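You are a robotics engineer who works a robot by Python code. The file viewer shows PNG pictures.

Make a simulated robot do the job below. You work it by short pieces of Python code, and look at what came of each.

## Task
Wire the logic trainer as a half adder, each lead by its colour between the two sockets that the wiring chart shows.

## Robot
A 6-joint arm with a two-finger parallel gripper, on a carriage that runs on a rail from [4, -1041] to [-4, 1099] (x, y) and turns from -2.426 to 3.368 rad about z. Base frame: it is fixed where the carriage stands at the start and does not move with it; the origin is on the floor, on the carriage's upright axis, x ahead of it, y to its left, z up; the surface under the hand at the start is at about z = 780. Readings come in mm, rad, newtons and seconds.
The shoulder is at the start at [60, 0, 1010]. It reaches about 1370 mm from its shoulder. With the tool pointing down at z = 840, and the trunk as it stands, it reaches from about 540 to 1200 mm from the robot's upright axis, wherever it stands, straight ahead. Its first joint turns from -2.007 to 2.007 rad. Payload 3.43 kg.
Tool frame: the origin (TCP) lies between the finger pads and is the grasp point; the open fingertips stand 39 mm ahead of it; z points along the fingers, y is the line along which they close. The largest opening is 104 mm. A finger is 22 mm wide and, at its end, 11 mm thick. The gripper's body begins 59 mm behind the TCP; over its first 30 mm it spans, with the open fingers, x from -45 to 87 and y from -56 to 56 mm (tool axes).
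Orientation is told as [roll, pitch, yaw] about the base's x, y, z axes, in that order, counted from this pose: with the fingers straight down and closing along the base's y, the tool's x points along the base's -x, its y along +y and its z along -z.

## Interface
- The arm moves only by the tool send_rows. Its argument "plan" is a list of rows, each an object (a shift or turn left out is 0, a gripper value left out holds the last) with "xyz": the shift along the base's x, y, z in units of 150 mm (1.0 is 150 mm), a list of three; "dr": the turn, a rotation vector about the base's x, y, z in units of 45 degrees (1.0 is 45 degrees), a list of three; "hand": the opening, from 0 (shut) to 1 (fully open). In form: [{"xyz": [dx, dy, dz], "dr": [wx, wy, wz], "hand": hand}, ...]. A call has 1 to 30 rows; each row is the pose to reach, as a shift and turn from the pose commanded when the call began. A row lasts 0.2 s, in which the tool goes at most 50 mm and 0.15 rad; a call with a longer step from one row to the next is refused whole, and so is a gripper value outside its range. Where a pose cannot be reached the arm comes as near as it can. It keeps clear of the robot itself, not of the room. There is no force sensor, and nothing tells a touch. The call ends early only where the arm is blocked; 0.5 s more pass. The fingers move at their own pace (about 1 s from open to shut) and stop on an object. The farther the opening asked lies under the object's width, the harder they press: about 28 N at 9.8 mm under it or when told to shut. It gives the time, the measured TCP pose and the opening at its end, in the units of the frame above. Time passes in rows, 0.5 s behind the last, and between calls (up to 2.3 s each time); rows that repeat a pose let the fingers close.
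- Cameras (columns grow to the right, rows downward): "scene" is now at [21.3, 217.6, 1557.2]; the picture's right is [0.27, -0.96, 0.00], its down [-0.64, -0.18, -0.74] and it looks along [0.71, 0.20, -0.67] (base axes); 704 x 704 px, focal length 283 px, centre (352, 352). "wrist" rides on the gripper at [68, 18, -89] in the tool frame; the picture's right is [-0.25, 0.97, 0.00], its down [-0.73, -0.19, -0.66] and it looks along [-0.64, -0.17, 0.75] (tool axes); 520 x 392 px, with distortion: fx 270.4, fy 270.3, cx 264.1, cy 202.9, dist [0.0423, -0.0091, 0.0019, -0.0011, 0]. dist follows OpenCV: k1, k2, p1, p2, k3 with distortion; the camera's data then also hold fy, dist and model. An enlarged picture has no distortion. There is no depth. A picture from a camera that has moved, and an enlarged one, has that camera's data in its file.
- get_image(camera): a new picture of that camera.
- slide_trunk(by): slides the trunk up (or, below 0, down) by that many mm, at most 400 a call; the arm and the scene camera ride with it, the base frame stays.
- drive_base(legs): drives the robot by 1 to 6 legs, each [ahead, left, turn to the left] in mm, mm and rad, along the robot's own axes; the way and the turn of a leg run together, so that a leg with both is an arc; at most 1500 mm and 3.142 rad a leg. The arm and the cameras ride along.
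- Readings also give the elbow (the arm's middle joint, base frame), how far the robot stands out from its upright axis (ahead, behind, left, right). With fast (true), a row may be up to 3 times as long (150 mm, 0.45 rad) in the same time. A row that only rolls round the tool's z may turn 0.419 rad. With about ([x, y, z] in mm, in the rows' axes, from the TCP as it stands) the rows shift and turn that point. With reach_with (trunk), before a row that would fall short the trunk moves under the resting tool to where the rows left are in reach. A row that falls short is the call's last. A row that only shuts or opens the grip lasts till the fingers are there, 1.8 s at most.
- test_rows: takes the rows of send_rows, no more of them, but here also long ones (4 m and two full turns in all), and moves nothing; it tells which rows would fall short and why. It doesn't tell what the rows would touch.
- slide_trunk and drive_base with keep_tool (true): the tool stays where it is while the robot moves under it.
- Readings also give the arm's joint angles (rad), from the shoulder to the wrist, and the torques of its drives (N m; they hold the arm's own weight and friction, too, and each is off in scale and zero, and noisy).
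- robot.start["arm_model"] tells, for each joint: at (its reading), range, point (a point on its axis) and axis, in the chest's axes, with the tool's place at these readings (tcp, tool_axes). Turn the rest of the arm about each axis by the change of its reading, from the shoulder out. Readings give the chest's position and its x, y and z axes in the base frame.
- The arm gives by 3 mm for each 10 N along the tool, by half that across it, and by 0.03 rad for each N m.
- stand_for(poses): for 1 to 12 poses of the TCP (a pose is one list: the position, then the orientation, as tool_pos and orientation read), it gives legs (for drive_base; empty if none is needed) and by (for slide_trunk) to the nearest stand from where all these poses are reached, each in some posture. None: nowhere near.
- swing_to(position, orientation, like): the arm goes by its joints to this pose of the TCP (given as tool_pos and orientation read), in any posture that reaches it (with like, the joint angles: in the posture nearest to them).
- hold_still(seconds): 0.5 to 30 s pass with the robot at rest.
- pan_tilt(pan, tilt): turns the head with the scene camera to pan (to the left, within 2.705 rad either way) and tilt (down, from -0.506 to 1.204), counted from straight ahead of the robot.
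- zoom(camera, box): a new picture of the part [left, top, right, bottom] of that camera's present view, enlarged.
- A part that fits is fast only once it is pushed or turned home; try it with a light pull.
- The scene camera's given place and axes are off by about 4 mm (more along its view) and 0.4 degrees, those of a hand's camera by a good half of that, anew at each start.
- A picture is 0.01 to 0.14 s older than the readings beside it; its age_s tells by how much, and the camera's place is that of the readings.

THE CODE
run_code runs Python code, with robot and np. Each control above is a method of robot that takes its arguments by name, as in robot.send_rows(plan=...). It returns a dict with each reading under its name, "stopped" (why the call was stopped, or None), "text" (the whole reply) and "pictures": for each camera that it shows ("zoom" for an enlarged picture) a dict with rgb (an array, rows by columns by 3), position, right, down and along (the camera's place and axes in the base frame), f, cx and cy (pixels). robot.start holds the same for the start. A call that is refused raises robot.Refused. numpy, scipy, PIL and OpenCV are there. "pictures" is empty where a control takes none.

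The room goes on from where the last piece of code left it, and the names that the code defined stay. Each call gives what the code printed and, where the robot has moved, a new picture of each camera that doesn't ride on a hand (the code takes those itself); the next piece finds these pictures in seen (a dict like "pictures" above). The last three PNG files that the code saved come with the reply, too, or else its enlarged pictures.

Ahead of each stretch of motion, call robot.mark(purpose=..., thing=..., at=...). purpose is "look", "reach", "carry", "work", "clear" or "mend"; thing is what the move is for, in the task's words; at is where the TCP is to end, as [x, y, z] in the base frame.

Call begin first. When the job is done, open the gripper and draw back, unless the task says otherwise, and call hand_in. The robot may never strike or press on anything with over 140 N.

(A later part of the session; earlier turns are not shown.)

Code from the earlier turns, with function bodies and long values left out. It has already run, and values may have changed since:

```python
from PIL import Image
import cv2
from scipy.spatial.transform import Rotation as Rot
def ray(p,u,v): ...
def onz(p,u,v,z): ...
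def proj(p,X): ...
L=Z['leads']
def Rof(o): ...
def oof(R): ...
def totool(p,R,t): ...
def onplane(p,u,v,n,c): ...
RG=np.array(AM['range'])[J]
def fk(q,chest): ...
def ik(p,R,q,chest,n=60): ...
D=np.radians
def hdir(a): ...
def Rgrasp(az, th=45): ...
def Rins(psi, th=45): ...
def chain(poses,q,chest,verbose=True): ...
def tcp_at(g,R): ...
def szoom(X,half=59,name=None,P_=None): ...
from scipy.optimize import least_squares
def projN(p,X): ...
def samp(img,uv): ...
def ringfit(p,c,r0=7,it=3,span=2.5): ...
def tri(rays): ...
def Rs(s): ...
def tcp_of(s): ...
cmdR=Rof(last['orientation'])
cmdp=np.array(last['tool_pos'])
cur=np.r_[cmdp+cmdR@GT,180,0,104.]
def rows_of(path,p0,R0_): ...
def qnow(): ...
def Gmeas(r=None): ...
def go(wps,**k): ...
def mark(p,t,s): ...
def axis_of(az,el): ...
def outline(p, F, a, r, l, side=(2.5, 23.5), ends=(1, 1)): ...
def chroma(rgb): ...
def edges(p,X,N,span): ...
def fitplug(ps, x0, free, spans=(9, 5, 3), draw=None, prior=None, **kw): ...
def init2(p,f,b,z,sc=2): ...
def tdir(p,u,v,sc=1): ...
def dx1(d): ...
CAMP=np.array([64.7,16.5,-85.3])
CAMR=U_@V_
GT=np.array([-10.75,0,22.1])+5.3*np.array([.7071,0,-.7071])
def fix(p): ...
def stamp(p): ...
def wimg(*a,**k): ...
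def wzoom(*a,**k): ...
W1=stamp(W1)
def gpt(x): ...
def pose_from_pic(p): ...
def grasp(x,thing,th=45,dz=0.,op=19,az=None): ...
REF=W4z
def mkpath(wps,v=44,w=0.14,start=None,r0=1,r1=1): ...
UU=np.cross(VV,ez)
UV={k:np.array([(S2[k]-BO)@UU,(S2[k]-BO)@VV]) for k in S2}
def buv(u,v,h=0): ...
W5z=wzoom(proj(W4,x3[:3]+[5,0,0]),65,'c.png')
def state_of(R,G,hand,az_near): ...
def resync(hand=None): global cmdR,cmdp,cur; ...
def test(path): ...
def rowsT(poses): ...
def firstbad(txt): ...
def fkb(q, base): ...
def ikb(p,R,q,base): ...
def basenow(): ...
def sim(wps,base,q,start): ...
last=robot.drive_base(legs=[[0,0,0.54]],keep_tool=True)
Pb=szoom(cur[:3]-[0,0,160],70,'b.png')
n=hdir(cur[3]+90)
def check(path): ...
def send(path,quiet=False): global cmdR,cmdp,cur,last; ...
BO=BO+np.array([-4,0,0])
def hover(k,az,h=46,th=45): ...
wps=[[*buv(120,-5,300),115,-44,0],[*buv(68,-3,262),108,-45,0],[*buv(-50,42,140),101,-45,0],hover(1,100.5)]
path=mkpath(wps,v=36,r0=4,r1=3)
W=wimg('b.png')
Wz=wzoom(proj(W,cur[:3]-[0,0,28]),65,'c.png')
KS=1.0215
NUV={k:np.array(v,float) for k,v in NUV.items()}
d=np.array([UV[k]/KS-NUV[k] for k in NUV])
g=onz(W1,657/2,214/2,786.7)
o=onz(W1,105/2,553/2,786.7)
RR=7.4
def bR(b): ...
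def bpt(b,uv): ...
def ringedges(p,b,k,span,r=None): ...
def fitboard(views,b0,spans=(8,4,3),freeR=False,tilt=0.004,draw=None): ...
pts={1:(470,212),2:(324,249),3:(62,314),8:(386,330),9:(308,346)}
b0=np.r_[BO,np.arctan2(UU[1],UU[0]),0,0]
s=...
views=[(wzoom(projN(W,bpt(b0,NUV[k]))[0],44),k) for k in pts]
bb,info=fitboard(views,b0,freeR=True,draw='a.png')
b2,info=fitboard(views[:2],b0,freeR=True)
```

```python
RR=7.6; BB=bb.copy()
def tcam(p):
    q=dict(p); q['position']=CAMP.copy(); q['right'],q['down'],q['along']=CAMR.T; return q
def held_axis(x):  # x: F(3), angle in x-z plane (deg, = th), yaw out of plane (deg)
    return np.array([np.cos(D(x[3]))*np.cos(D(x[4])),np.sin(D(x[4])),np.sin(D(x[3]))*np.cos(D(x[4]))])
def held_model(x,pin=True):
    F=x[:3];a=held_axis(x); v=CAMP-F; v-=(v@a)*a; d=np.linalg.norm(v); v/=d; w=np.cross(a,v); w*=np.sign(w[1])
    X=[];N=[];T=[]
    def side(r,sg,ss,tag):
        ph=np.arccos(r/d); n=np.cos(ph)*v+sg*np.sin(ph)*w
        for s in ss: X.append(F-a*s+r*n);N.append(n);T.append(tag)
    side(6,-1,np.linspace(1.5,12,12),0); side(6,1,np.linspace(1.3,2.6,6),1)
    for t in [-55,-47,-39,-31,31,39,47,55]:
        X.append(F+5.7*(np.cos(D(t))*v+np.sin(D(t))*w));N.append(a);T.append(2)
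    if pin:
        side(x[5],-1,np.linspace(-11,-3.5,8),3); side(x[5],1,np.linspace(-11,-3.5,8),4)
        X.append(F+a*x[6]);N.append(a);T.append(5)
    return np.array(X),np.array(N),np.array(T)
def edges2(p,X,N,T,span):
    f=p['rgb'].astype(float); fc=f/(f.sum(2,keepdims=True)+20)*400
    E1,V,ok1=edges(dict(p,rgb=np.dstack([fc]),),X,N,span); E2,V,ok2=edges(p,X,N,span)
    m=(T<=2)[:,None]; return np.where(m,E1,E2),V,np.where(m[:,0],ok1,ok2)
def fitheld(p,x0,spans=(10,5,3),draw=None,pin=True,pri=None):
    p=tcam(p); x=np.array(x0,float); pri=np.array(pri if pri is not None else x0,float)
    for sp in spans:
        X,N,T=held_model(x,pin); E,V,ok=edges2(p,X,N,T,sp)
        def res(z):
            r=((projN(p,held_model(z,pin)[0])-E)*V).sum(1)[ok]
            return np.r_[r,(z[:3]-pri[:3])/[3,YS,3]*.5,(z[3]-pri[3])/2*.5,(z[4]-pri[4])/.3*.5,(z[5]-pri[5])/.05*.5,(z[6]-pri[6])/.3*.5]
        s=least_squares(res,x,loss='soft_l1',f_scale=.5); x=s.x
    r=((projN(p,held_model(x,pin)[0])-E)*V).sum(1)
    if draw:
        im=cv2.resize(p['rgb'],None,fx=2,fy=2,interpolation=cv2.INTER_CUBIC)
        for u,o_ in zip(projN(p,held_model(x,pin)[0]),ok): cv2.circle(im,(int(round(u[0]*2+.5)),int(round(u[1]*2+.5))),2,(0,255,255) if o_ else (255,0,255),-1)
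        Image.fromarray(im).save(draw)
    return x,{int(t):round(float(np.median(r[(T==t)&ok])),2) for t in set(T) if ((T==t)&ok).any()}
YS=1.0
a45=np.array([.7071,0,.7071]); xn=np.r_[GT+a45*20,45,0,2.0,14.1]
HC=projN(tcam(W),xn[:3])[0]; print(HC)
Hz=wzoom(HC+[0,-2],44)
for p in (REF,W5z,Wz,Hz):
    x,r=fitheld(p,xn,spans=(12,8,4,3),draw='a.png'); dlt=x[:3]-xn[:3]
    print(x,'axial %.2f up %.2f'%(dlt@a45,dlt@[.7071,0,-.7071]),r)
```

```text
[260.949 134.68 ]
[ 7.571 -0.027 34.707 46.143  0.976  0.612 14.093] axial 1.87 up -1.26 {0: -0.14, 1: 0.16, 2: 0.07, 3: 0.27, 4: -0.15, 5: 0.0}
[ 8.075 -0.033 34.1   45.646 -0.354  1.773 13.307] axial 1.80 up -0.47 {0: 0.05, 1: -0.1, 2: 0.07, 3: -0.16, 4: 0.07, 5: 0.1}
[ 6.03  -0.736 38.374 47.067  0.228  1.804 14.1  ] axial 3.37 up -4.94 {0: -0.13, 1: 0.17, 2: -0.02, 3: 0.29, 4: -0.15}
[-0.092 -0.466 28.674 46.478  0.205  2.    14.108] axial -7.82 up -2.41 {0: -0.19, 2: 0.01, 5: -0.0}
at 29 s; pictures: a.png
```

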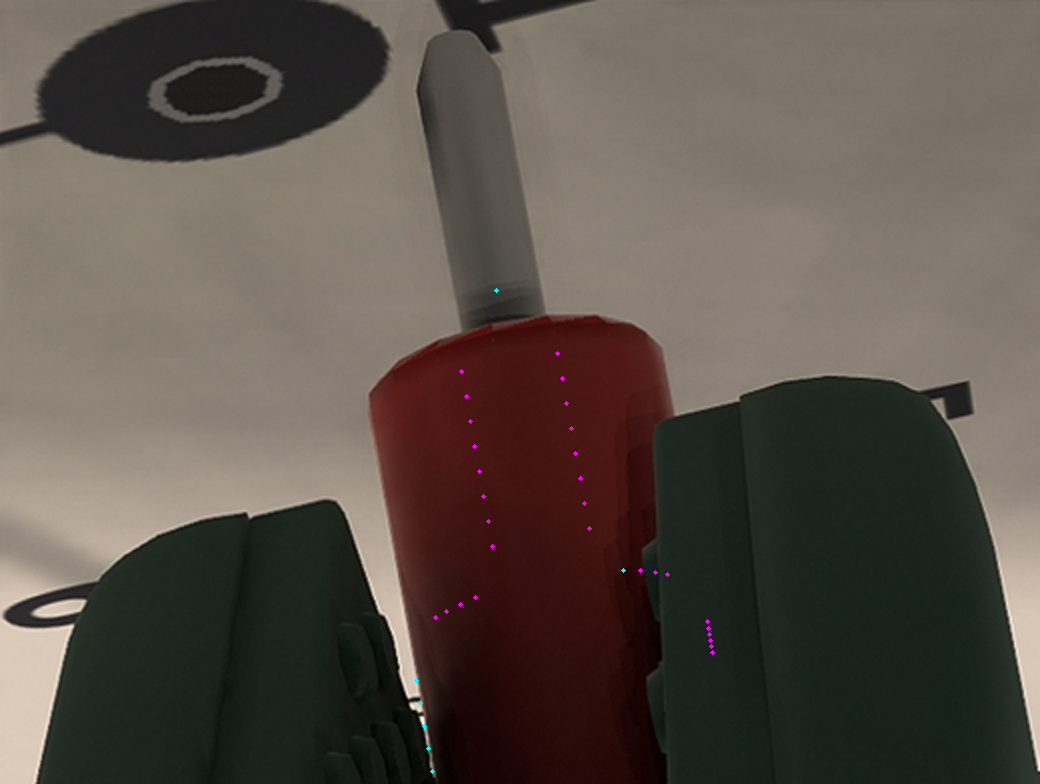

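```python
def cmask(p,uv):
    f=cv2.GaussianBlur(p['rgb'].astype(np.float32),(0,0),.8)+3; c=f/f.sum(2,keepdims=True)
    ref=np.median([c[int(v),int(u)] for u,v in uv],axis=0); d=ref-1/3
    e=c-1/3; s=e@d/(d@d); off=np.linalg.norm(e-s[...,None]*d,axis=2)/np.linalg.norm(d)
    return np.clip(s,0,1)*(off<.45)
def medges(p,m,X,N,span):
    U=projN(p,X); V=projN(p,X+N*.5)-U; V/=np.linalg.norm(V,axis=1)[:,None]
    ss=np.arange(-span,span+.01,.5); E=U.copy(); ok=np.zeros(len(U),bool)
    for j,(u,v) in enumerate(zip(U,V)):
        c=samp(m,u+np.outer(ss,v))>.55
        if not c.any() or c.all(): continue
        sc=np.cumsum(np.where(c,1,-1)); i=np.argmax(sc)
        if i<len(ss)-1 and sc[i]>0: E[j]=u+(ss[i]+.25)*v; ok[j]=True
    return E,V,ok
def fitheld(p,x0,draw=None,pri=None,ys=1.0,yaws=.3):
    p=tcam(p); x=np.array(x0,float); pri=np.array(pri if pri is not None else x0,float); a=held_axis(x)
    m=cmask(p,projN(p,[x[:3]-a*s+[0,yy,0] for s in (6,8,10) for yy in(-2,0,1)]))
    k=p['f']/1600
    for stage,sp in (('m',50*k),('m',14*k),('e',3),('p',3),('p',2.5)):
        pin=stage=='p'; X,N,T=held_model(x,pin)
        E,V,ok=medges(p,m,X,N,sp) if stage=='m' else edges(p,X,N,sp)
        if sp>20*k: ok&=T!=1
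        def res(z):
            r=((projN(p,held_model(z,pin)[0])-E)*V).sum(1)[ok]
            return np.r_[r,(z[:3]-pri[:3])@a/10*.5,(z[:3]-pri[:3])@[a[2],0,-a[0]]/(.3 if sp>20*k else 3)*.5,(z[1]-pri[1])/ys*.5,(z[3]-pri[3])/2*.5,(z[4]-pri[4])/yaws*.5,(z[5]-pri[5])/.2*.5,(z[6]-pri[6])/.5*.5]
        s=least_squares(res,x,loss='soft_l1',f_scale=.5); x=s.x
    r=((projN(p,held_model(x,pin)[0])-E)*V).sum(1)
    if draw:
        im=cv2.resize(p['rgb'],None,fx=2,fy=2,interpolation=cv2.INTER_CUBIC)
        for u,o_ in zip(projN(p,held_model(x,pin)[0]),ok): cv2.circle(im,(int(round(u[0]*2+.5)),int(round(u[1]*2+.5))),2,(0,255,255) if o_ else (255,0,255),-1)
        Image.fromarray(im).save(draw)
    return x,{int(t):(int(((T==t)&ok).sum()),round(float(np.median(r[(T==t)&ok])),2)) for t in set(T) if ((T==t)&ok).any()}
xn=np.r_[GT+a45*20,45,0,1.8,13.5]
HC=np.array([260,122.]); Hz=wzoom(HC,44)
for p in (REF,W5z,Wz,Hz):
    x,r=fitheld(p,xn,draw='a.png'); dlt=x[:3]-xn[:3]
    print(x,'axial %.2f up %.2f'%(dlt@a45,dlt@[.7071,0,-.7071]),r)
```

```text
[ 8.634  0.035 32.88  45.021 -0.182  1.755 13.971] axial 1.33 up 0.78 {0: (12, -0.0), 1: (6, -0.02), 2: (8, 0.02), 3: (6, -0.1), 4: (8, -0.0), 5: (1, -0.04)}
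[ 7.292 -0.345 35.954 45.052  0.08   1.794 13.587] axial 2.55 up -2.34 {0: (12, -0.07), 1: (6, 0.16), 2: (8, 0.07), 3: (8, 0.03), 4: (8, -0.16), 5: (1, -0.01)}
[ 8.158 -0.044 34.052 45.5   -0.135  1.739 13.5  ] axial 1.82 up -0.38 {0: (12, 0.02), 1: (6, -0.09), 2: (8, 0.06), 3: (8, -0.06), 4: (8, 0.04)}
Traceback (most recent call last):
  File "code25", line 37, in <module>
    x,r=fitheld(p,xn,draw='a.png'); dlt=x[:3]-xn[:3]
        ~~~~~~~^^^^^^^^^^^^^^^^^^^
  File "code25", line 18, in fitheld
    m=cmask(p,projN(p,[x[:3]-a*s+[0,yy,0] for s in (6,8,10) for yy in(-2,0,1)]))
  File "code25", line 4, in cmask
    ref=np.median([c[int(v),int(u)] for u,v in uv],axis=0); d=ref-1/3
                   ~^^^^^^^^^^^^^^^
IndexError: index 395 is out of bounds for axis 0 with size 392
at 29 s; pictures: a.png
```

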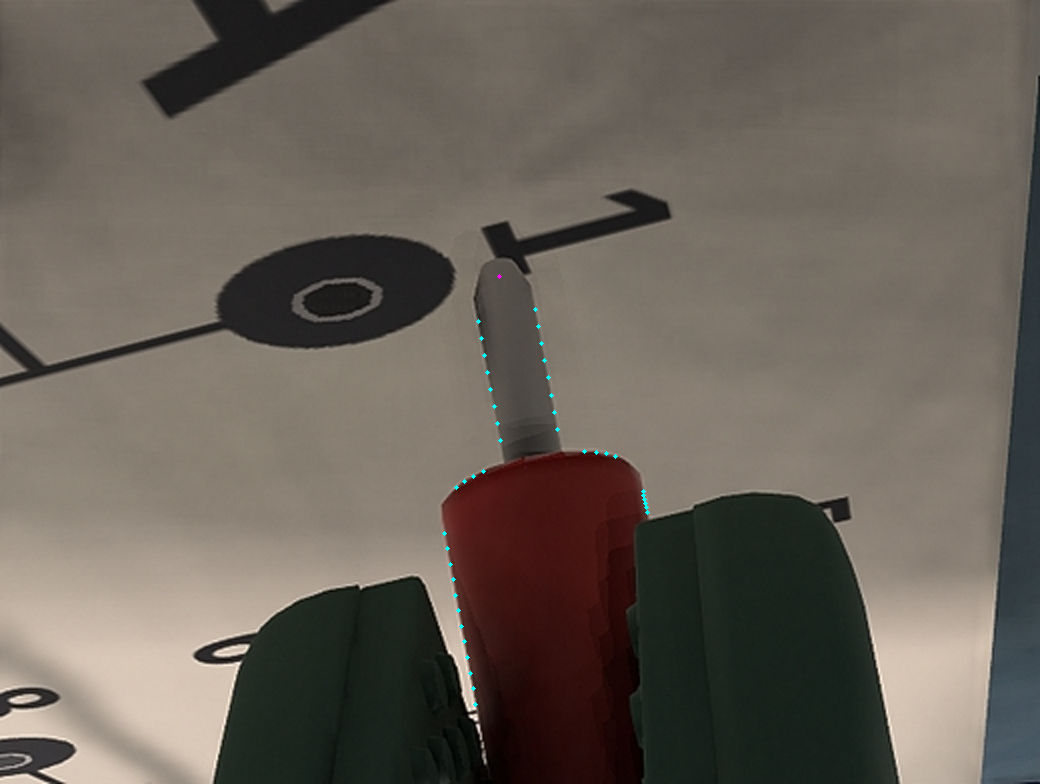

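```python
UPT=np.array([.7071,0,-.7071])
def held_tip(p,up=0.,draw=None,th=45):
    a=np.array([np.cos(D(th)),0,np.sin(D(th))]); un=np.array([a[2],0,-a[0]])
    x,r=fitheld(p,np.r_[GT+a*21,th,0,1.78,14.0],draw=draw)
    # keep the rays, set the depth from the grasp height
    F=x[:3]; d=F-CAMP; F2=CAMP+d*((GT+un*up-CAMP)@un)/(d@un)
    print('held: s %.2f  y %.2f  (free up %.2f, y %.2f, ang %.1f, yaw %.2f)'%((F2-GT)@a,F2[1],(F-GT)@un,F[1],x[3],x[4]),r)
    a2=held_axis([0,0,0,th,x[4]])
    return F2+a2*14,(F2-GT)@a
def socket_meas(k,others,draw=None):
    global BB
    W=wimg(); views=[]
    for j in [k]+list(others):
        u=projN(W,bpt(BB,NUV[j]))[0]
        if 10<u[0]<510 and 10<u[1]<380: views.append((wzoom(u,44),j))
    b,info=fitboard(views,BB,spans=(22,10,4,3),draw=draw); BB=b
    X=bpt(b,NUV[k])[0]; print('socket',k,X,'tilt',b[4:6]*1000,info); return X,W
HC=np.array([260,132.]); Hz=wzoom(HC,50)
tipT,sG=held_tip(Hz)
def tipnow(tipT): return cur[:3]+Rof(last['orientation'])@(tipT-GT)
X1=bpt(BB,NUV[1])[0]; dl=X1+[0,0,1.5]-tipnow(tipT); print(dl)
tgt=cur.copy(); tgt[:3]+=dl
mark('carry','red lead',tgt); go([tgt],v=8)
X1,W=socket_meas(1,[2,3,8,9]); Hz=wzoom(HC,50,'a.png'); tipT,sG=held_tip(Hz); print('to go',X1-tipnow(tipT))
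szoom(X1,20,'b.png');
```

```text
held: s 21.68  y 0.02  (free up -0.26, y -0.02, ang 45.8, yaw -0.18) {0: (12, 0.03), 1: (6, -0.09), 2: (8, 0.02), 3: (8, -0.09), 4: (8, 0.05)}
[-9.85  -7.921 -2.279]
t 30.3 rows 3 G [787.865 875.293 867.867] err [-1.4   -1.175  0.146] rot [ 0.522 -0.622  5.244] open 12.0 tq [-5.4, -79.29, 0.8, -12.9, -0.22, 0.88, -0.03]
socket 1 [788.299 876.916 830.232] tilt [ 0.566 -3.523] {1: (44, 0.34), 2: (47, 0.28), 3: (48, 0.17), 8: (47, 0.16), 9: (47, 0.16)}
held: s 21.65  y 0.02  (free up -0.21, y -0.01, ang 45.9, yaw -0.16) {0: (12, 0.09), 1: (6, -0.05), 2: (8, 0.04), 3: (8, -0.09), 4: (8, 0.01), 5: (1, 0.02)}
to go [-0.965  0.433 -1.834]
at 30 s; pictures: scene, a.png, b.png
```

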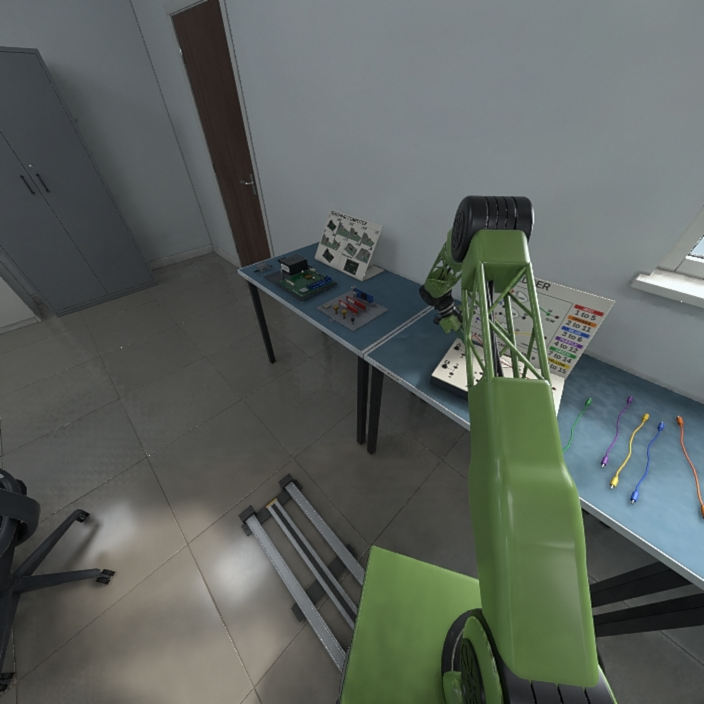

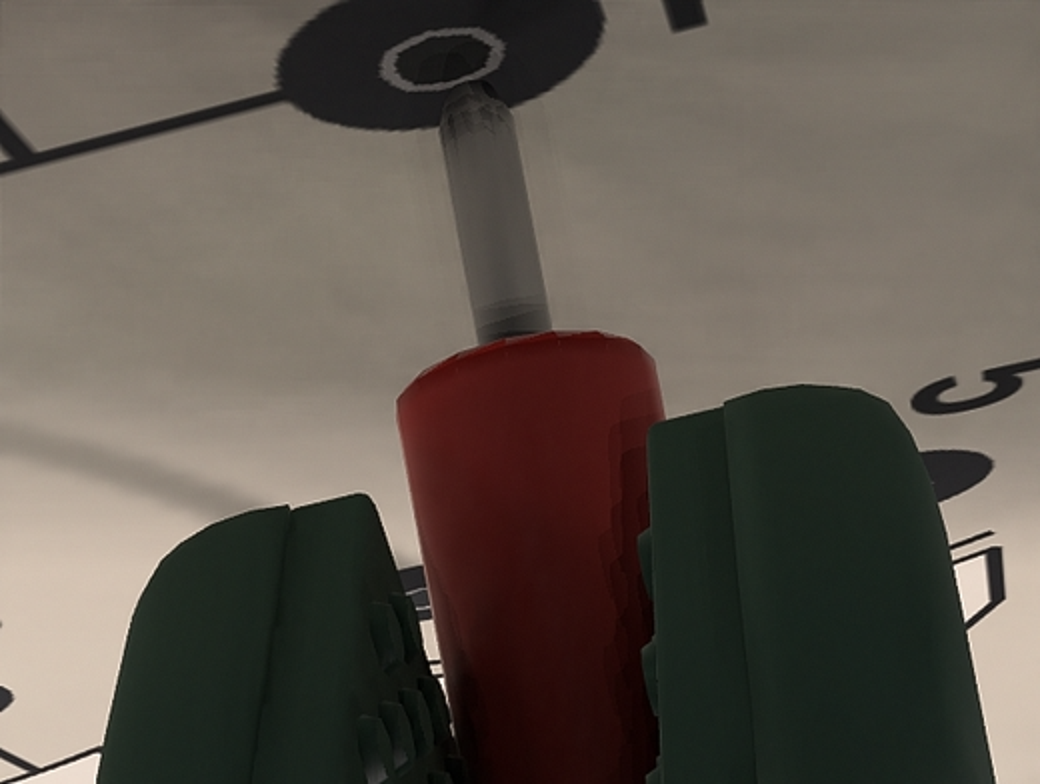

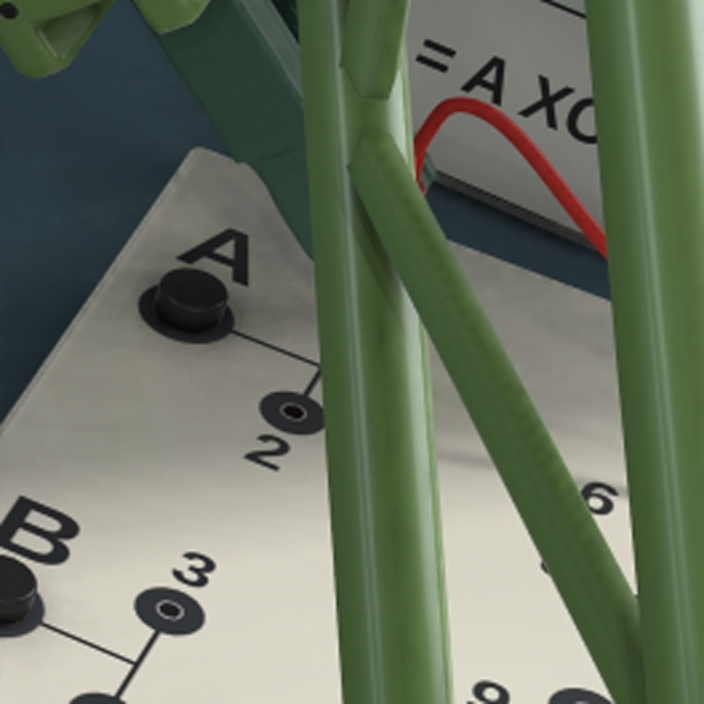

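```python
dl=X1-tipnow(tipT); t1=cur.copy(); t1[:2]+=dl[:2]; t1[2]+=dl[2]+1; t2=t1.copy(); t2[2]-=2; t3=t2.copy(); t3[2]-=2
mark('work','red lead',t3); send([t1,t2,t3])
X1b,W=socket_meas(1,[2,3,8,9]); HC=np.array([260,128.]); Hz=wzoom(HC,50,'a.png'); tipT2,sG=held_tip(Hz); print('to go',X1b-tipnow(tipT2))
```

```text
t 31.3 rows 3 G [785.95  876.874 864.003] err [-2.349 -0.028  1.116] rot [-1.445 -0.989  4.244] open 12.0 tq [-4.61, -76.08, -2.19, -13.3, 0.19, 0.61, -0.03]
socket 1 [788.522 877.612 830.04 ] tilt [ 0.193 -3.749] {1: (44, 0.27), 2: (47, 0.26), 3: (48, 0.15), 8: (48, 0.08), 9: (47, 0.07)}
held: s 21.60  y 0.17  (free up -0.59, y 0.09, ang 46.6, yaw 0.07) {0: (12, 0.05), 1: (6, -0.08), 2: (8, 0.04), 3: (7, -0.01), 4: (6, 0.12)}
to go [0.008 0.728 2.75 ]
at 32 s; pictures: scene, a.png
```

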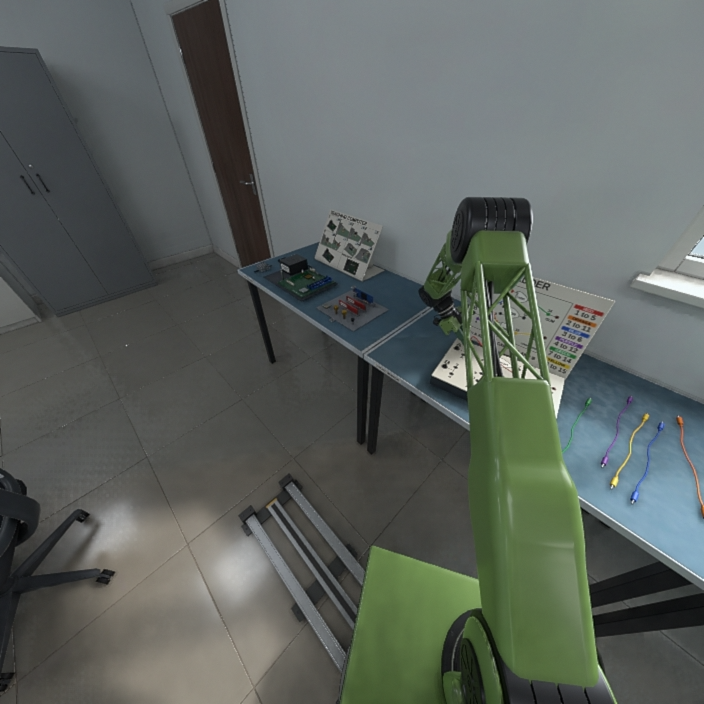

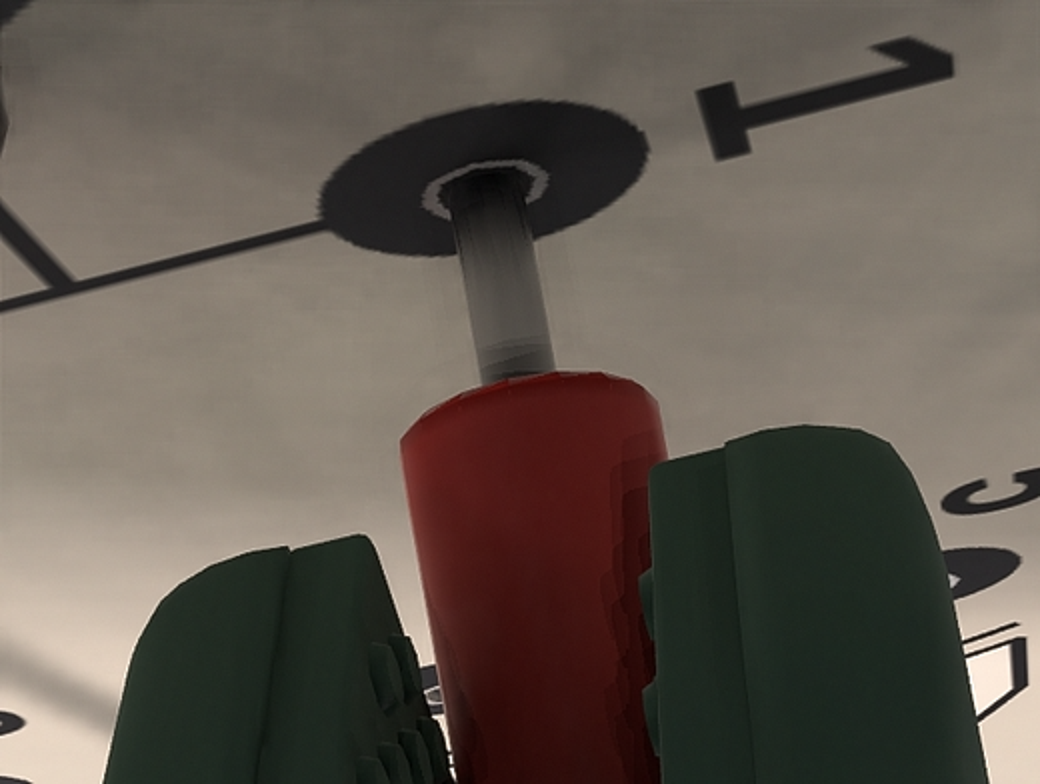

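```python
def gap(k,others,name=None,th=45):
    X,W=socket_meas(k,others); Hz=wzoom(HC,50,name); tT,sG=held_tip(Hz,th=th); d=X-tipnow(tT); print('lateral',d[:2],'gap %.2f'%(14-d[2])); return 14-d[2],d,sG
t=cur.copy(); t[1]+=.3; t[2]-=11.25+3
mark('work','red lead',t); go([t],v=4)
gap(1,[2,3,8,9],'a.png')
```

```text
t 33.6 rows 5 G [787.657 876.135 851.293] err [-0.642 -1.067  2.656] rot [-6.359 -1.907  4.246] open 12.0 tq [-5.56, -69.34, -0.17, -10.86, 1.08, -0.53, 0.05]
socket 1 [788.456 877.733 826.949] tilt [-0.174 -2.992] {1: (32, 0.23), 2: (47, 0.21), 3: (47, 0.11), 8: (48, 0.06), 9: (47, 0.08)}
held: s 21.43  y 0.18  (free up -1.16, y 0.03, ang 47.5, yaw 0.08) {0: (12, 0.06), 1: (6, -0.01), 2: (7, 0.22)}
lateral [-0.107  0.719] gap 0.26
at 34 s; pictures: scene, a.png
```

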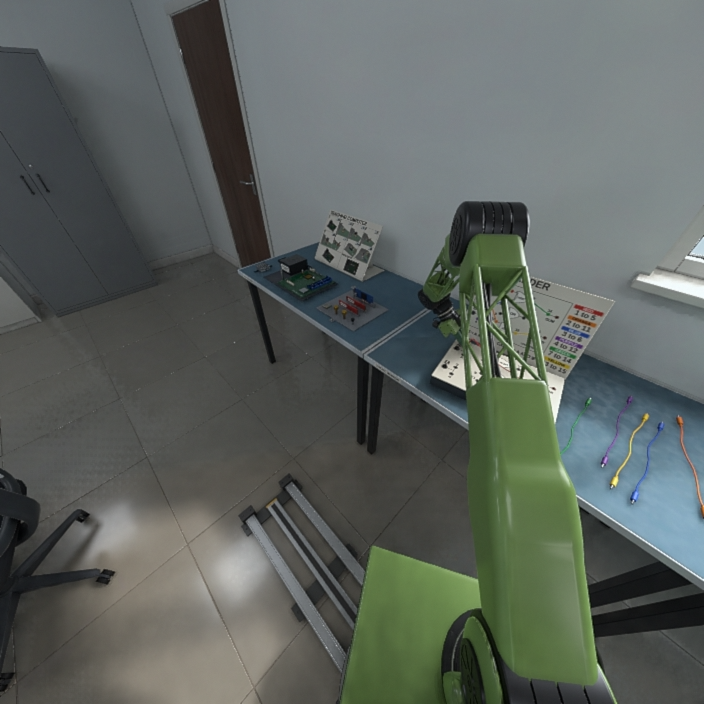

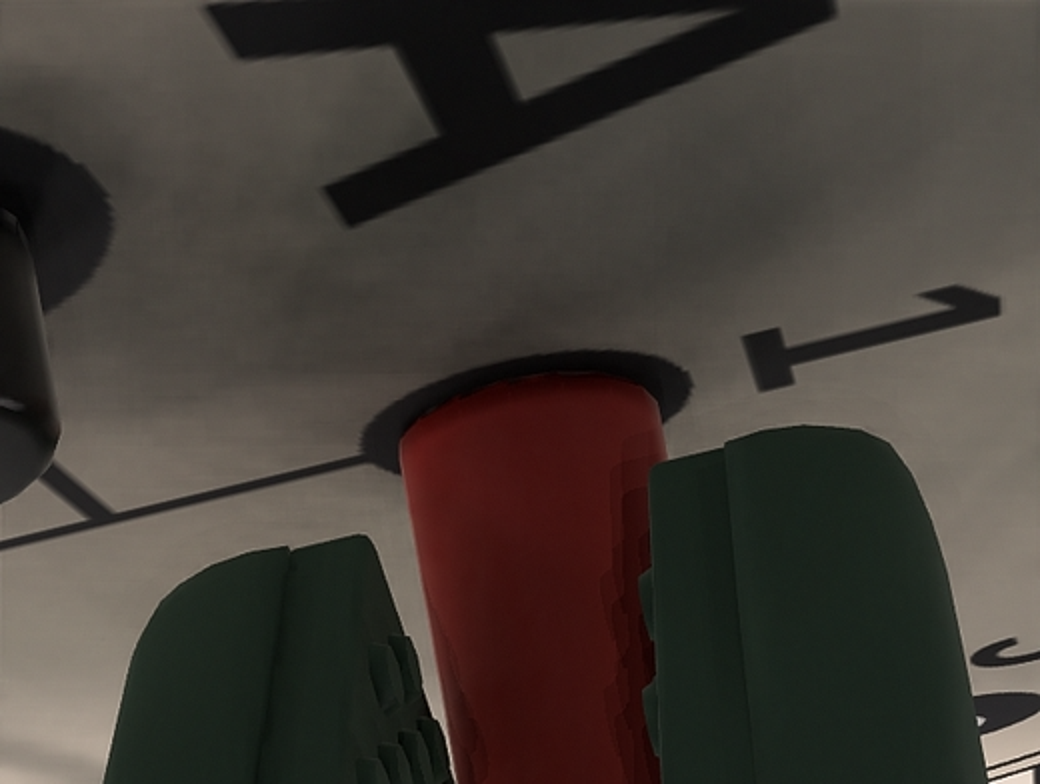

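```python
t=cur.copy(); t[2]+=3.2+1.2
mark('work','red lead',t); go([t],v=4)
gap(1,[2,3,8,9],'a.png')
```

```text
t 34.3 rows 3 G [787.747 875.99  851.067] err [-0.553 -1.212 -1.969] rot [0.391 0.073 4.537] open 12.0 tq [-4.37, -80.39, -0.01, -11.97, -0.01, 1.26, -0.06]
socket 1 [784.495 877.491 828.049] tilt [20.209 -3.533] {1: (0, None), 2: (5, 1.23), 3: (7, 0.72), 8: (25, 1.04), 9: (0, None)}
held: s 21.54  y 0.17  (free up -1.12, y 0.02, ang 46.9, yaw 0.25) {0: (12, -0.0), 1: (6, 0.08), 2: (7, -0.07)}
lateral [-4.024  0.233] gap 3.44
at 34 s; pictures: scene, a.png
```

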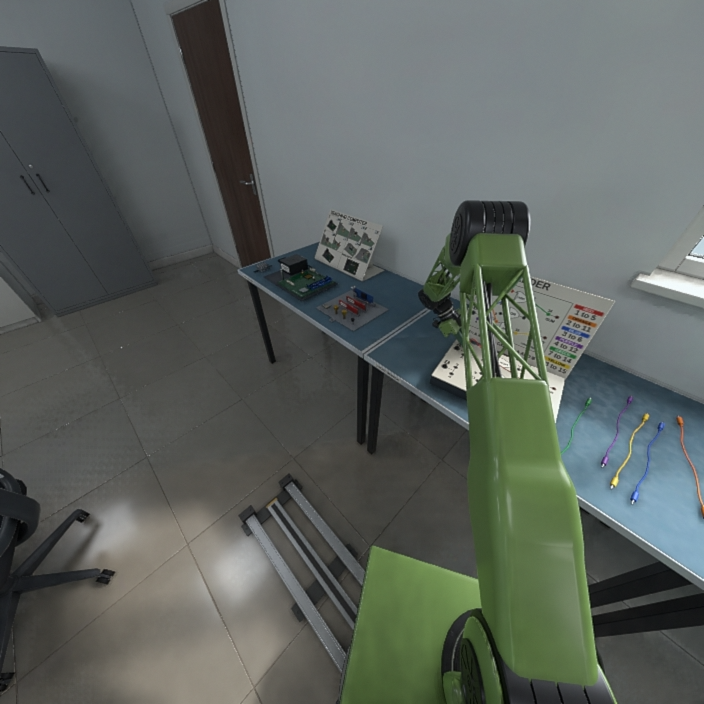

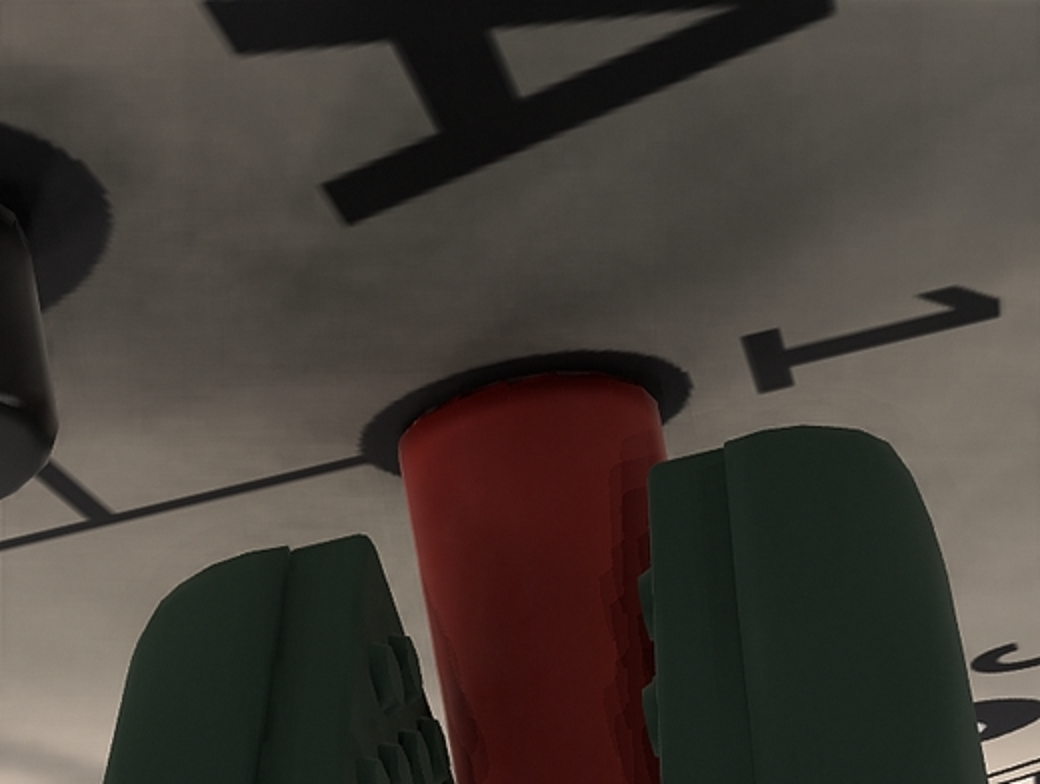

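```python
BBm=np.r_[0,0,0,-1.389,0,0,7.6]; BBm[:3]=np.array([787.3,876.3,830.3])-bpt(BBm,NUV[1])[0]
def bw(u,v,h=0): return bpt(BBm,np.array([u,v,h],float))[0]
def coarse(W,b,ks,rng=5):
    g=W['rgb'].astype(float).mean(2); g=np.log(g+8); t=np.linspace(0,2*np.pi,16,endpoint=False); n=np.c_[np.cos(t),np.sin(t)]
    I=np.vstack([bpt(b,NUV[k]+5.6*n) for k in ks]); O=np.vstack([bpt(b,NUV[k]+10*n) for k in ks]); best=(-9e9,None)
    for step,rg in ((1.,rng),(.4,1.2)):
        c0=np.zeros(3) if best[1] is None else best[1]
        r=np.arange(-rg,rg+.01,step); Dl=np.array(np.meshgrid(r,r,r)).reshape(3,-1).T+c0
        a=samp(g,projN(W,(I[None]+Dl[:,None]).reshape(-1,3))).reshape(len(Dl),-1); o=samp(g,projN(W,(O[None]+Dl[:,None]).reshape(-1,3))).reshape(len(Dl),-1)
        sc=np.clip(o-a,-.3,.9).sum(1)-.01*(Dl**2).sum(1); i=np.argmax(sc); best=(sc[i],Dl[i])
    return best[1]
def socket_meas(k,others,draw=None,rng=4):
    W=wimg(); b=BBm.copy(); b[:3]-=Gmeas()-cur[:3]
    ks=[j for j in [k]+list(others) if (bpt(b,NUV[j])[0]-W['position'])@W['along']>30 and 14<projN(W,bpt(b,NUV[j]))[0][0]<506 and 10<projN(W,bpt(b,NUV[j]))[0][1]<300]
    dl=coarse(W,b,ks,rng); b[:3]+=dl
    views=[(wzoom(projN(W,bpt(b,NUV[j]))[0],44),j) for j in ks]
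    b,info=fitboard(views,b,spans=(12,7,4,3),draw=draw)
    global BB; BB=b
    X=bpt(b,NUV[k])[0]; print('socket',k,X,'meas-frame dev',X+Gmeas()-cur[:3]-bpt(BBm,NUV[k])[0],'tilt',b[4:6]*1000,info); return X,W
np.set_printoptions(precision=2)
gap(1,[2,3,8,9])
def release_path(op=26,dz=0):
    s=cur.copy(); s[2]+=dz; s[5]=op; return [s.copy(),s.copy()],s
rel,s=release_path(26,-1.0)
back=s.copy(); back[:3]+=-Rs(s)[:,2]*45
wps=[back,[*bw(-140,60,125),135,-25,30],[*bw(-30,40,135),210,10,30],[*bw(95,42,75),272,45,30]]
path=np.vstack([rel,mkpath(wps,start=s,r0=2,r1=2)]); print(check(path))
mark('clear','red lead',back); 
i=2+int(np.argmax(np.linalg.norm(path[2:,:3]-s[:3],axis=1)>44))+1
send(path[:i]); mark('reach','red lead',wps[-1]); send(path[i:])
W=wimg('a.png'); szoom(bw(0,0,20),70,'b.png');
```

```text
socket 1 [788.37 877.95 831.41] meas-frame dev [ 0.52  0.44 -0.86] tilt [ 1.88 -2.75] {1: (32, 0.27), 2: (47, 0.23), 3: (48, 0.14), 8: (48, 0.12), 9: (47, 0.1)}
held: s 21.54  y 0.17  (free up -1.13, y 0.02, ang 46.9, yaw 0.27) {0: (12, 0.0), 1: (6, 0.08), 2: (7, -0.06)}
lateral [-0.15  0.69] gap 0.08
{'n': 30, 'margin': array([1.74, 0.99, 0.78, 2.07, 0.7 , 0.48]), 'q1': (np.float64(-0.22), np.float64(0.09)), 'q6': np.float64(0.56), 'step': array([0.03, 0.07, 0.07, 0.12, 0.12, 0.25])}
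t 35.8 rows 5 G [775.92 906.69 915.39] err [-0.7   2.35  1.36] rot [0.76 1.76 1.33] open 26.4 tq [-6.8, -79.37, -1.28, -13.72, 0.2, 0.56, -0.1]
t 41.3 rows 25 G [793.3  642.95 904.48] err [-0.18 -0.63 -0.82] rot [-1.53 -2.17 -2.58] open 29.7 tq [-4.37, -70.41, -0.83, -10.69, -0.03, 0.73, -0.12]
at 41 s; pictures: scene, a.png, b.png
```

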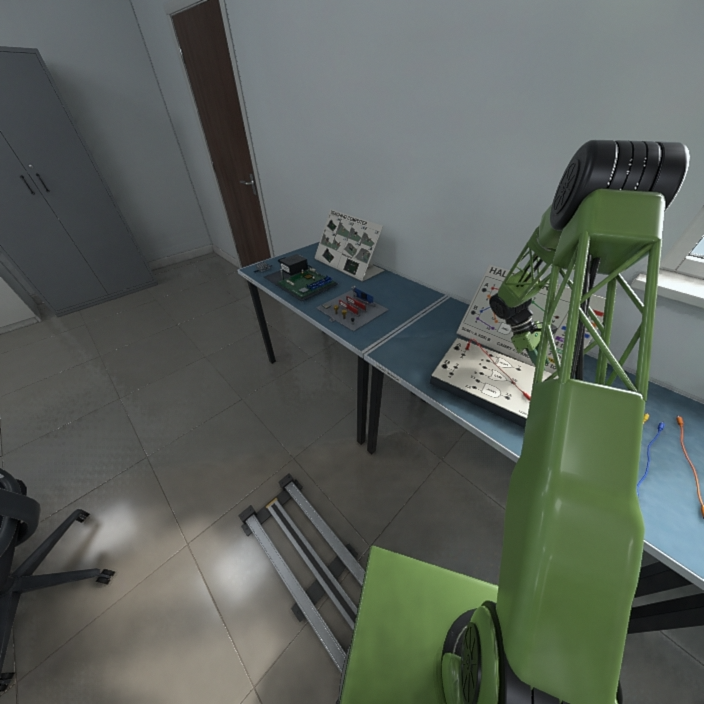

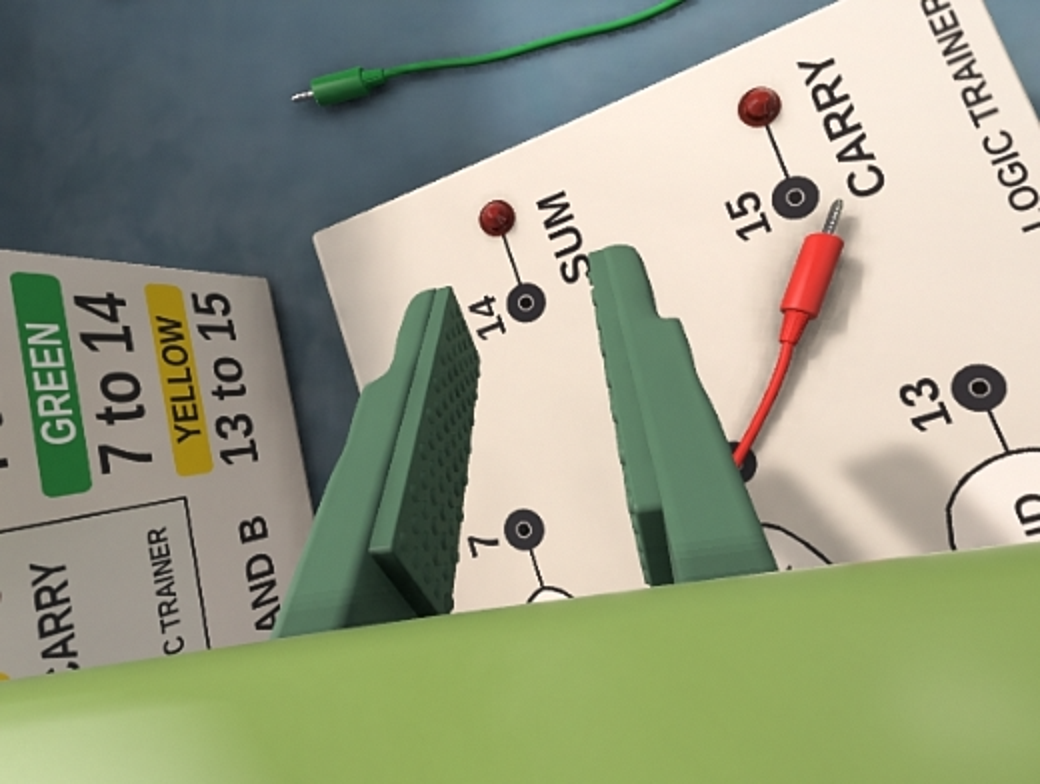

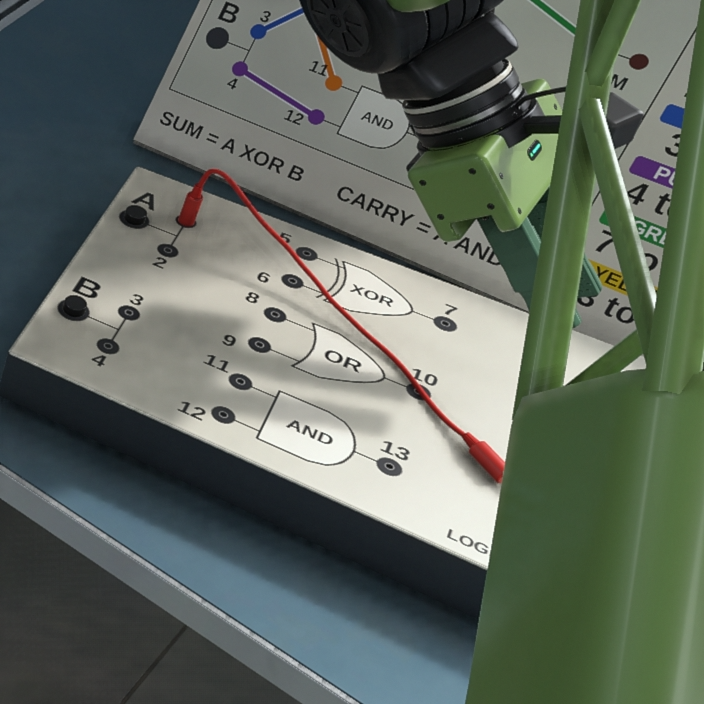

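```python
def fitlying(p,x0,free=(0,1,2,3),draw=None):
    x=np.array(x0,float); a=axis_of(x[3],x[4]); m=cmask(p,projN(p,[x[:3]-a*s for s in (9,11,13,15,17)])); k=p['f']/np.linalg.norm(p['position']-x[:3])
    for sp in (4*k,1.5*k):
        X,N,T=outline(p,x[:3],axis_of(x[3],x[4]),x[5],x[6]); E,V,ok=medges(p,m,X,N,sp)
        def res(y):
            z=x.copy(); z[[0,1,3]]=y; return ((projN(p,outline(p,z[:3],axis_of(z[3],z[4]),z[5],z[6])[0])-E)*V).sum(1)[ok]
        x[[0,1,3]]=least_squares(res,x[[0,1,3]],loss='soft_l1').x
    return fitplug([p],x,free,spans=(4,3,2.5),draw=draw)
def find_plug(f,b,z,sc=2,W_=None,draw='c.png'):
    x0=np.array(init2(W_ or W,f,b,z,sc)); x0[6]=25.85; return refind(x0,draw)
def refind(x0,draw='c.png'):
    W=wimg(); c=x0[:3]-axis_of(x0[3],0)*8; dist=np.linalg.norm(W['position']-c); p=wzoom(proj(W,c),max(44,270/dist*36))
    x,e,n=fitlying(p,x0,draw=draw); print('plug',x,'res %.2f n %d'%(e,n),'uv',(x[:3]-BBm[:3])@bR(BBm)); return x
X,W=socket_meas(15,[14,7,13])
x=find_plug((826,236),(793,314),X[2]+6)
print('above board',x[2]-X[2])
tgt=[*(gpt(x)+[0,0,22]),x[3],45,25]; tgt[2]=X[2]+28
mark('reach','red lead',tgt); go([[*(np.array(tgt[:3])+[12,0,22]),x[3]+4,45,27],tgt],r0=1,r1=2)
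x[2]=X[2]+6; x=refind(x); X,W=socket_meas(15,[14,7,13]); print('above board',x[2]-X[2]); W=wimg('a.png')
```

```text
socket 15 [707.12 593.42 830.62] meas-frame dev [-0.41  0.62 -0.49] tilt [-1.47  0.13] {15: (47, 0.34), 14: (47, 0.32), 7: (47, 0.37), 13: (47, 0.38)}
plug [702.2  611.46 834.74 241.94   0.     6.    25.85] res 0.20 n 40 uv [110.09 -53.58   4.44]
above board 4.119853582463065
t 42.9 rows 6 G [710.19 627.38 858.39] err [-1.42 -1.73 -0.23] rot [-2.63  0.61 -3.41] open 25.4 tq [-4.84, -67.31, -0.88, -10.41, 0.09, 1.04, -0.13]
plug [703.36 611.91 835.7  241.76   0.     6.    25.85] res 0.23 n 40 uv [109.86 -52.36   5.4 ]
socket 15 [707.61 593.78 831.08] meas-frame dev [-1.16 -0.11  0.55] tilt [ 1.58 -1.  ] {15: (47, 0.38), 14: (47, 0.25), 13: (47, 0.56)}
above board 4.6237671545692365
at 43 s; pictures: scene, c.png, a.png
```

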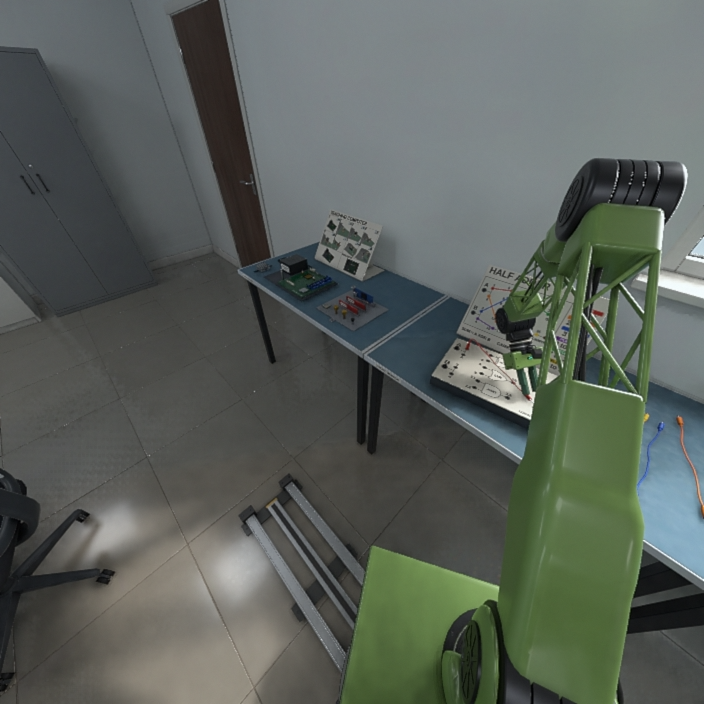

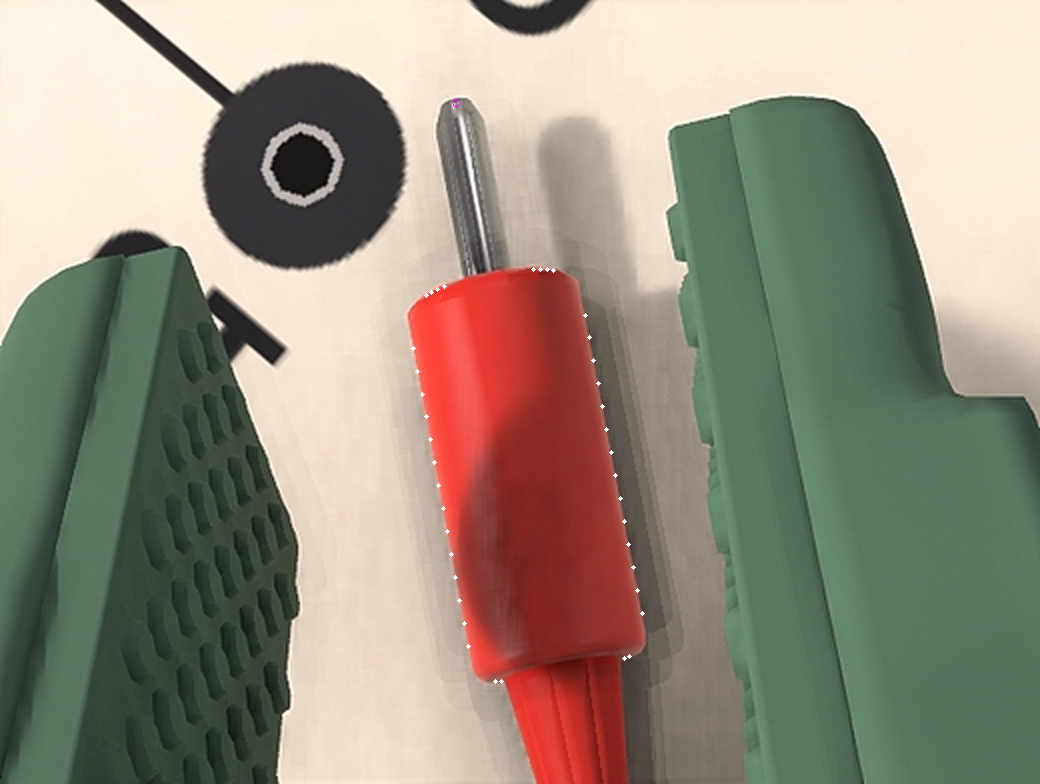

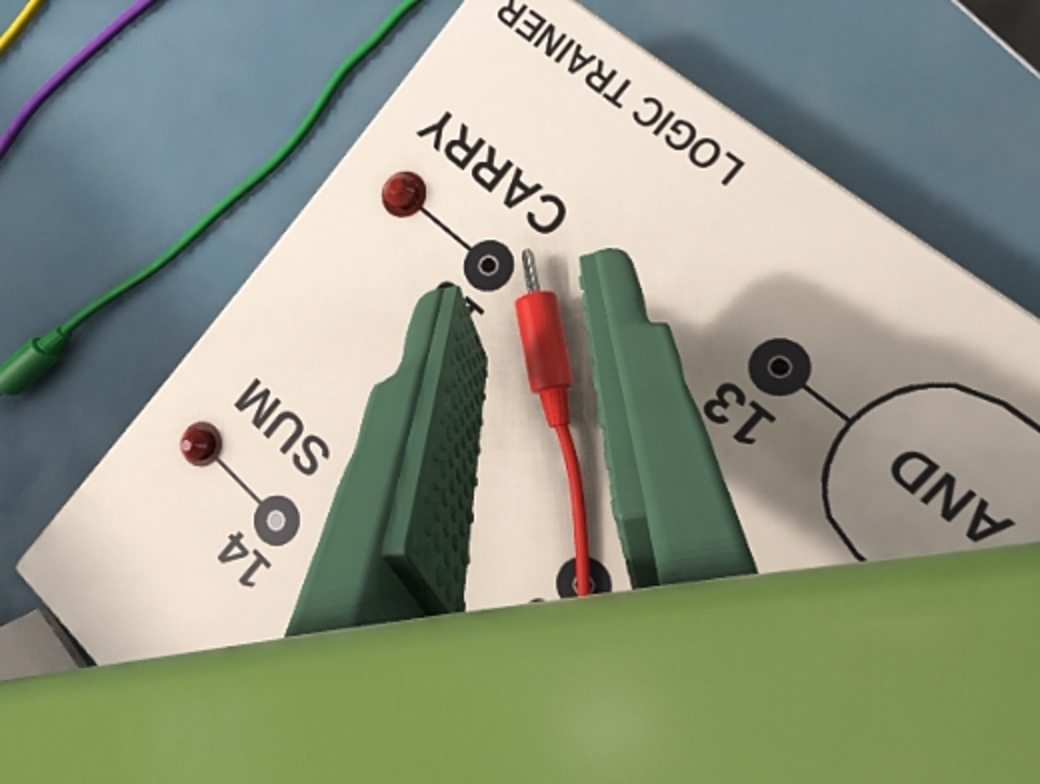

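```python
def refind(x0,draw='c.png',z=None):
    W=wimg(); x0=np.array(x0,float)
    if z is not None:
        o=W['position']; x0[:3]=o+(x0[:3]-o)*(z-o[2])/(x0[2]-o[2])
    c=x0[:3]-axis_of(x0[3],0)*8; dist=np.linalg.norm(W['position']-c); p=wzoom(proj(W,c),max(44,270/dist*36))
    x,e,n=fitlying(p,x0,free=(0,1,2,3) if z is None else (0,1,3,5),draw=draw); print('plug',x,'res %.2f n %d'%(e,n),'uv',(x[:3]-BBm[:3])@bR(BBm)); x[5]=6; return x
x=refind(x,z=X[2]+6)
GS=19.5
grasp(x,'red lead')
X,W=socket_meas(15,[14,13]); up=X[2]+6-cur[2]; print('up',up)
Hz=wzoom(HC,50,'a.png'); tipT,sG=held_tip(Hz,up)
assert 11<last['opening']<13
az=cur[3]
wps=[[*bw(80,-30,35),az,35,0],[*bw(20,40,105),az+3,-10,0],[*bw(-42,94,85),az+6,-40,0],[*bw(-50,94,sG+14+5),az+6,-45,0]]
path=mkpath(wps,v=36,r0=2,r1=3); print(check(path))
mark('carry','red lead',wps[-1]); send(path)
X,W=socket_meas(5,[6,8,2,3,1],draw='b.png'); Hz=wzoom(HC,50); tipT,sG=held_tip(Hz,up); print('to go',X-tipnow(tipT)); W=wimg('a.png'); szoom(bw(-30,30,40),60,'c.png');
```

```text
plug [703.34 612.23 837.08 241.78   0.     5.92  25.85] res 0.09 n 40 uv [109.54 -52.32   6.78]
t 44.8 rows 5 G [710.86 628.46 836.21] err [-1.71 -0.95 -0.87] rot [-4.05  2.18 -1.26] open 12.2 tq [-5.11, -70.23, 0.12, -10.59, 0.26, 0.98, -0.04]
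socket 15 [707.26 592.92 831.08] meas-frame dev [-1.8  -0.19 -0.09] tilt [-1.63 -0.42] {15: (47, 0.55), 14: (47, 0.35), 13: (47, 0.59)}
up 0.0009850700345168661
held: s 20.29  y -0.30  (free up -7.95, y -1.37, ang 45.3, yaw -0.47) {0: (12, -0.0), 1: (6, 0.24), 2: (8, 0.0), 3: (8, 0.02), 4: (8, 0.19), 5: (1, 0.0)}
{'n': 15, 'margin': array([1.71, 0.98, 0.59, 0.98, 0.87, 0.33]), 'q1': (np.float64(0.1), np.float64(0.24)), 'q6': np.float64(0.39), 'step': array([0.02, 0.05, 0.02, 0.38, 0.1 , 0.38])}
t 48.4 rows 15 G [817.66 795.9  869.07] err [-0.74  0.31 -0.52] rot [-1.17 -1.82  1.9 ] open 0.2 tq [-4.58, -68.0, -1.36, -10.62, 0.88, 0.95, -0.08]
socket 5 [818.06 795.17 831.02] meas-frame dev [-1.08 -0.11  0.2 ] tilt [3.46 2.59] {5: (47, 0.23), 6: (35, 0.38), 2: (48, 0.13), 1: (34, 0.13)}
held: s 20.83  y 0.03  (free up 0.57, y 0.10, ang 43.5, yaw -0.01) {2: (2, 0.02), 4: (2, -0.0), 5: (1, -0.02)}
to go [-0.38 -0.39 -3.74]
at 48 s; pictures: scene, b.png, a.png, c.png
```

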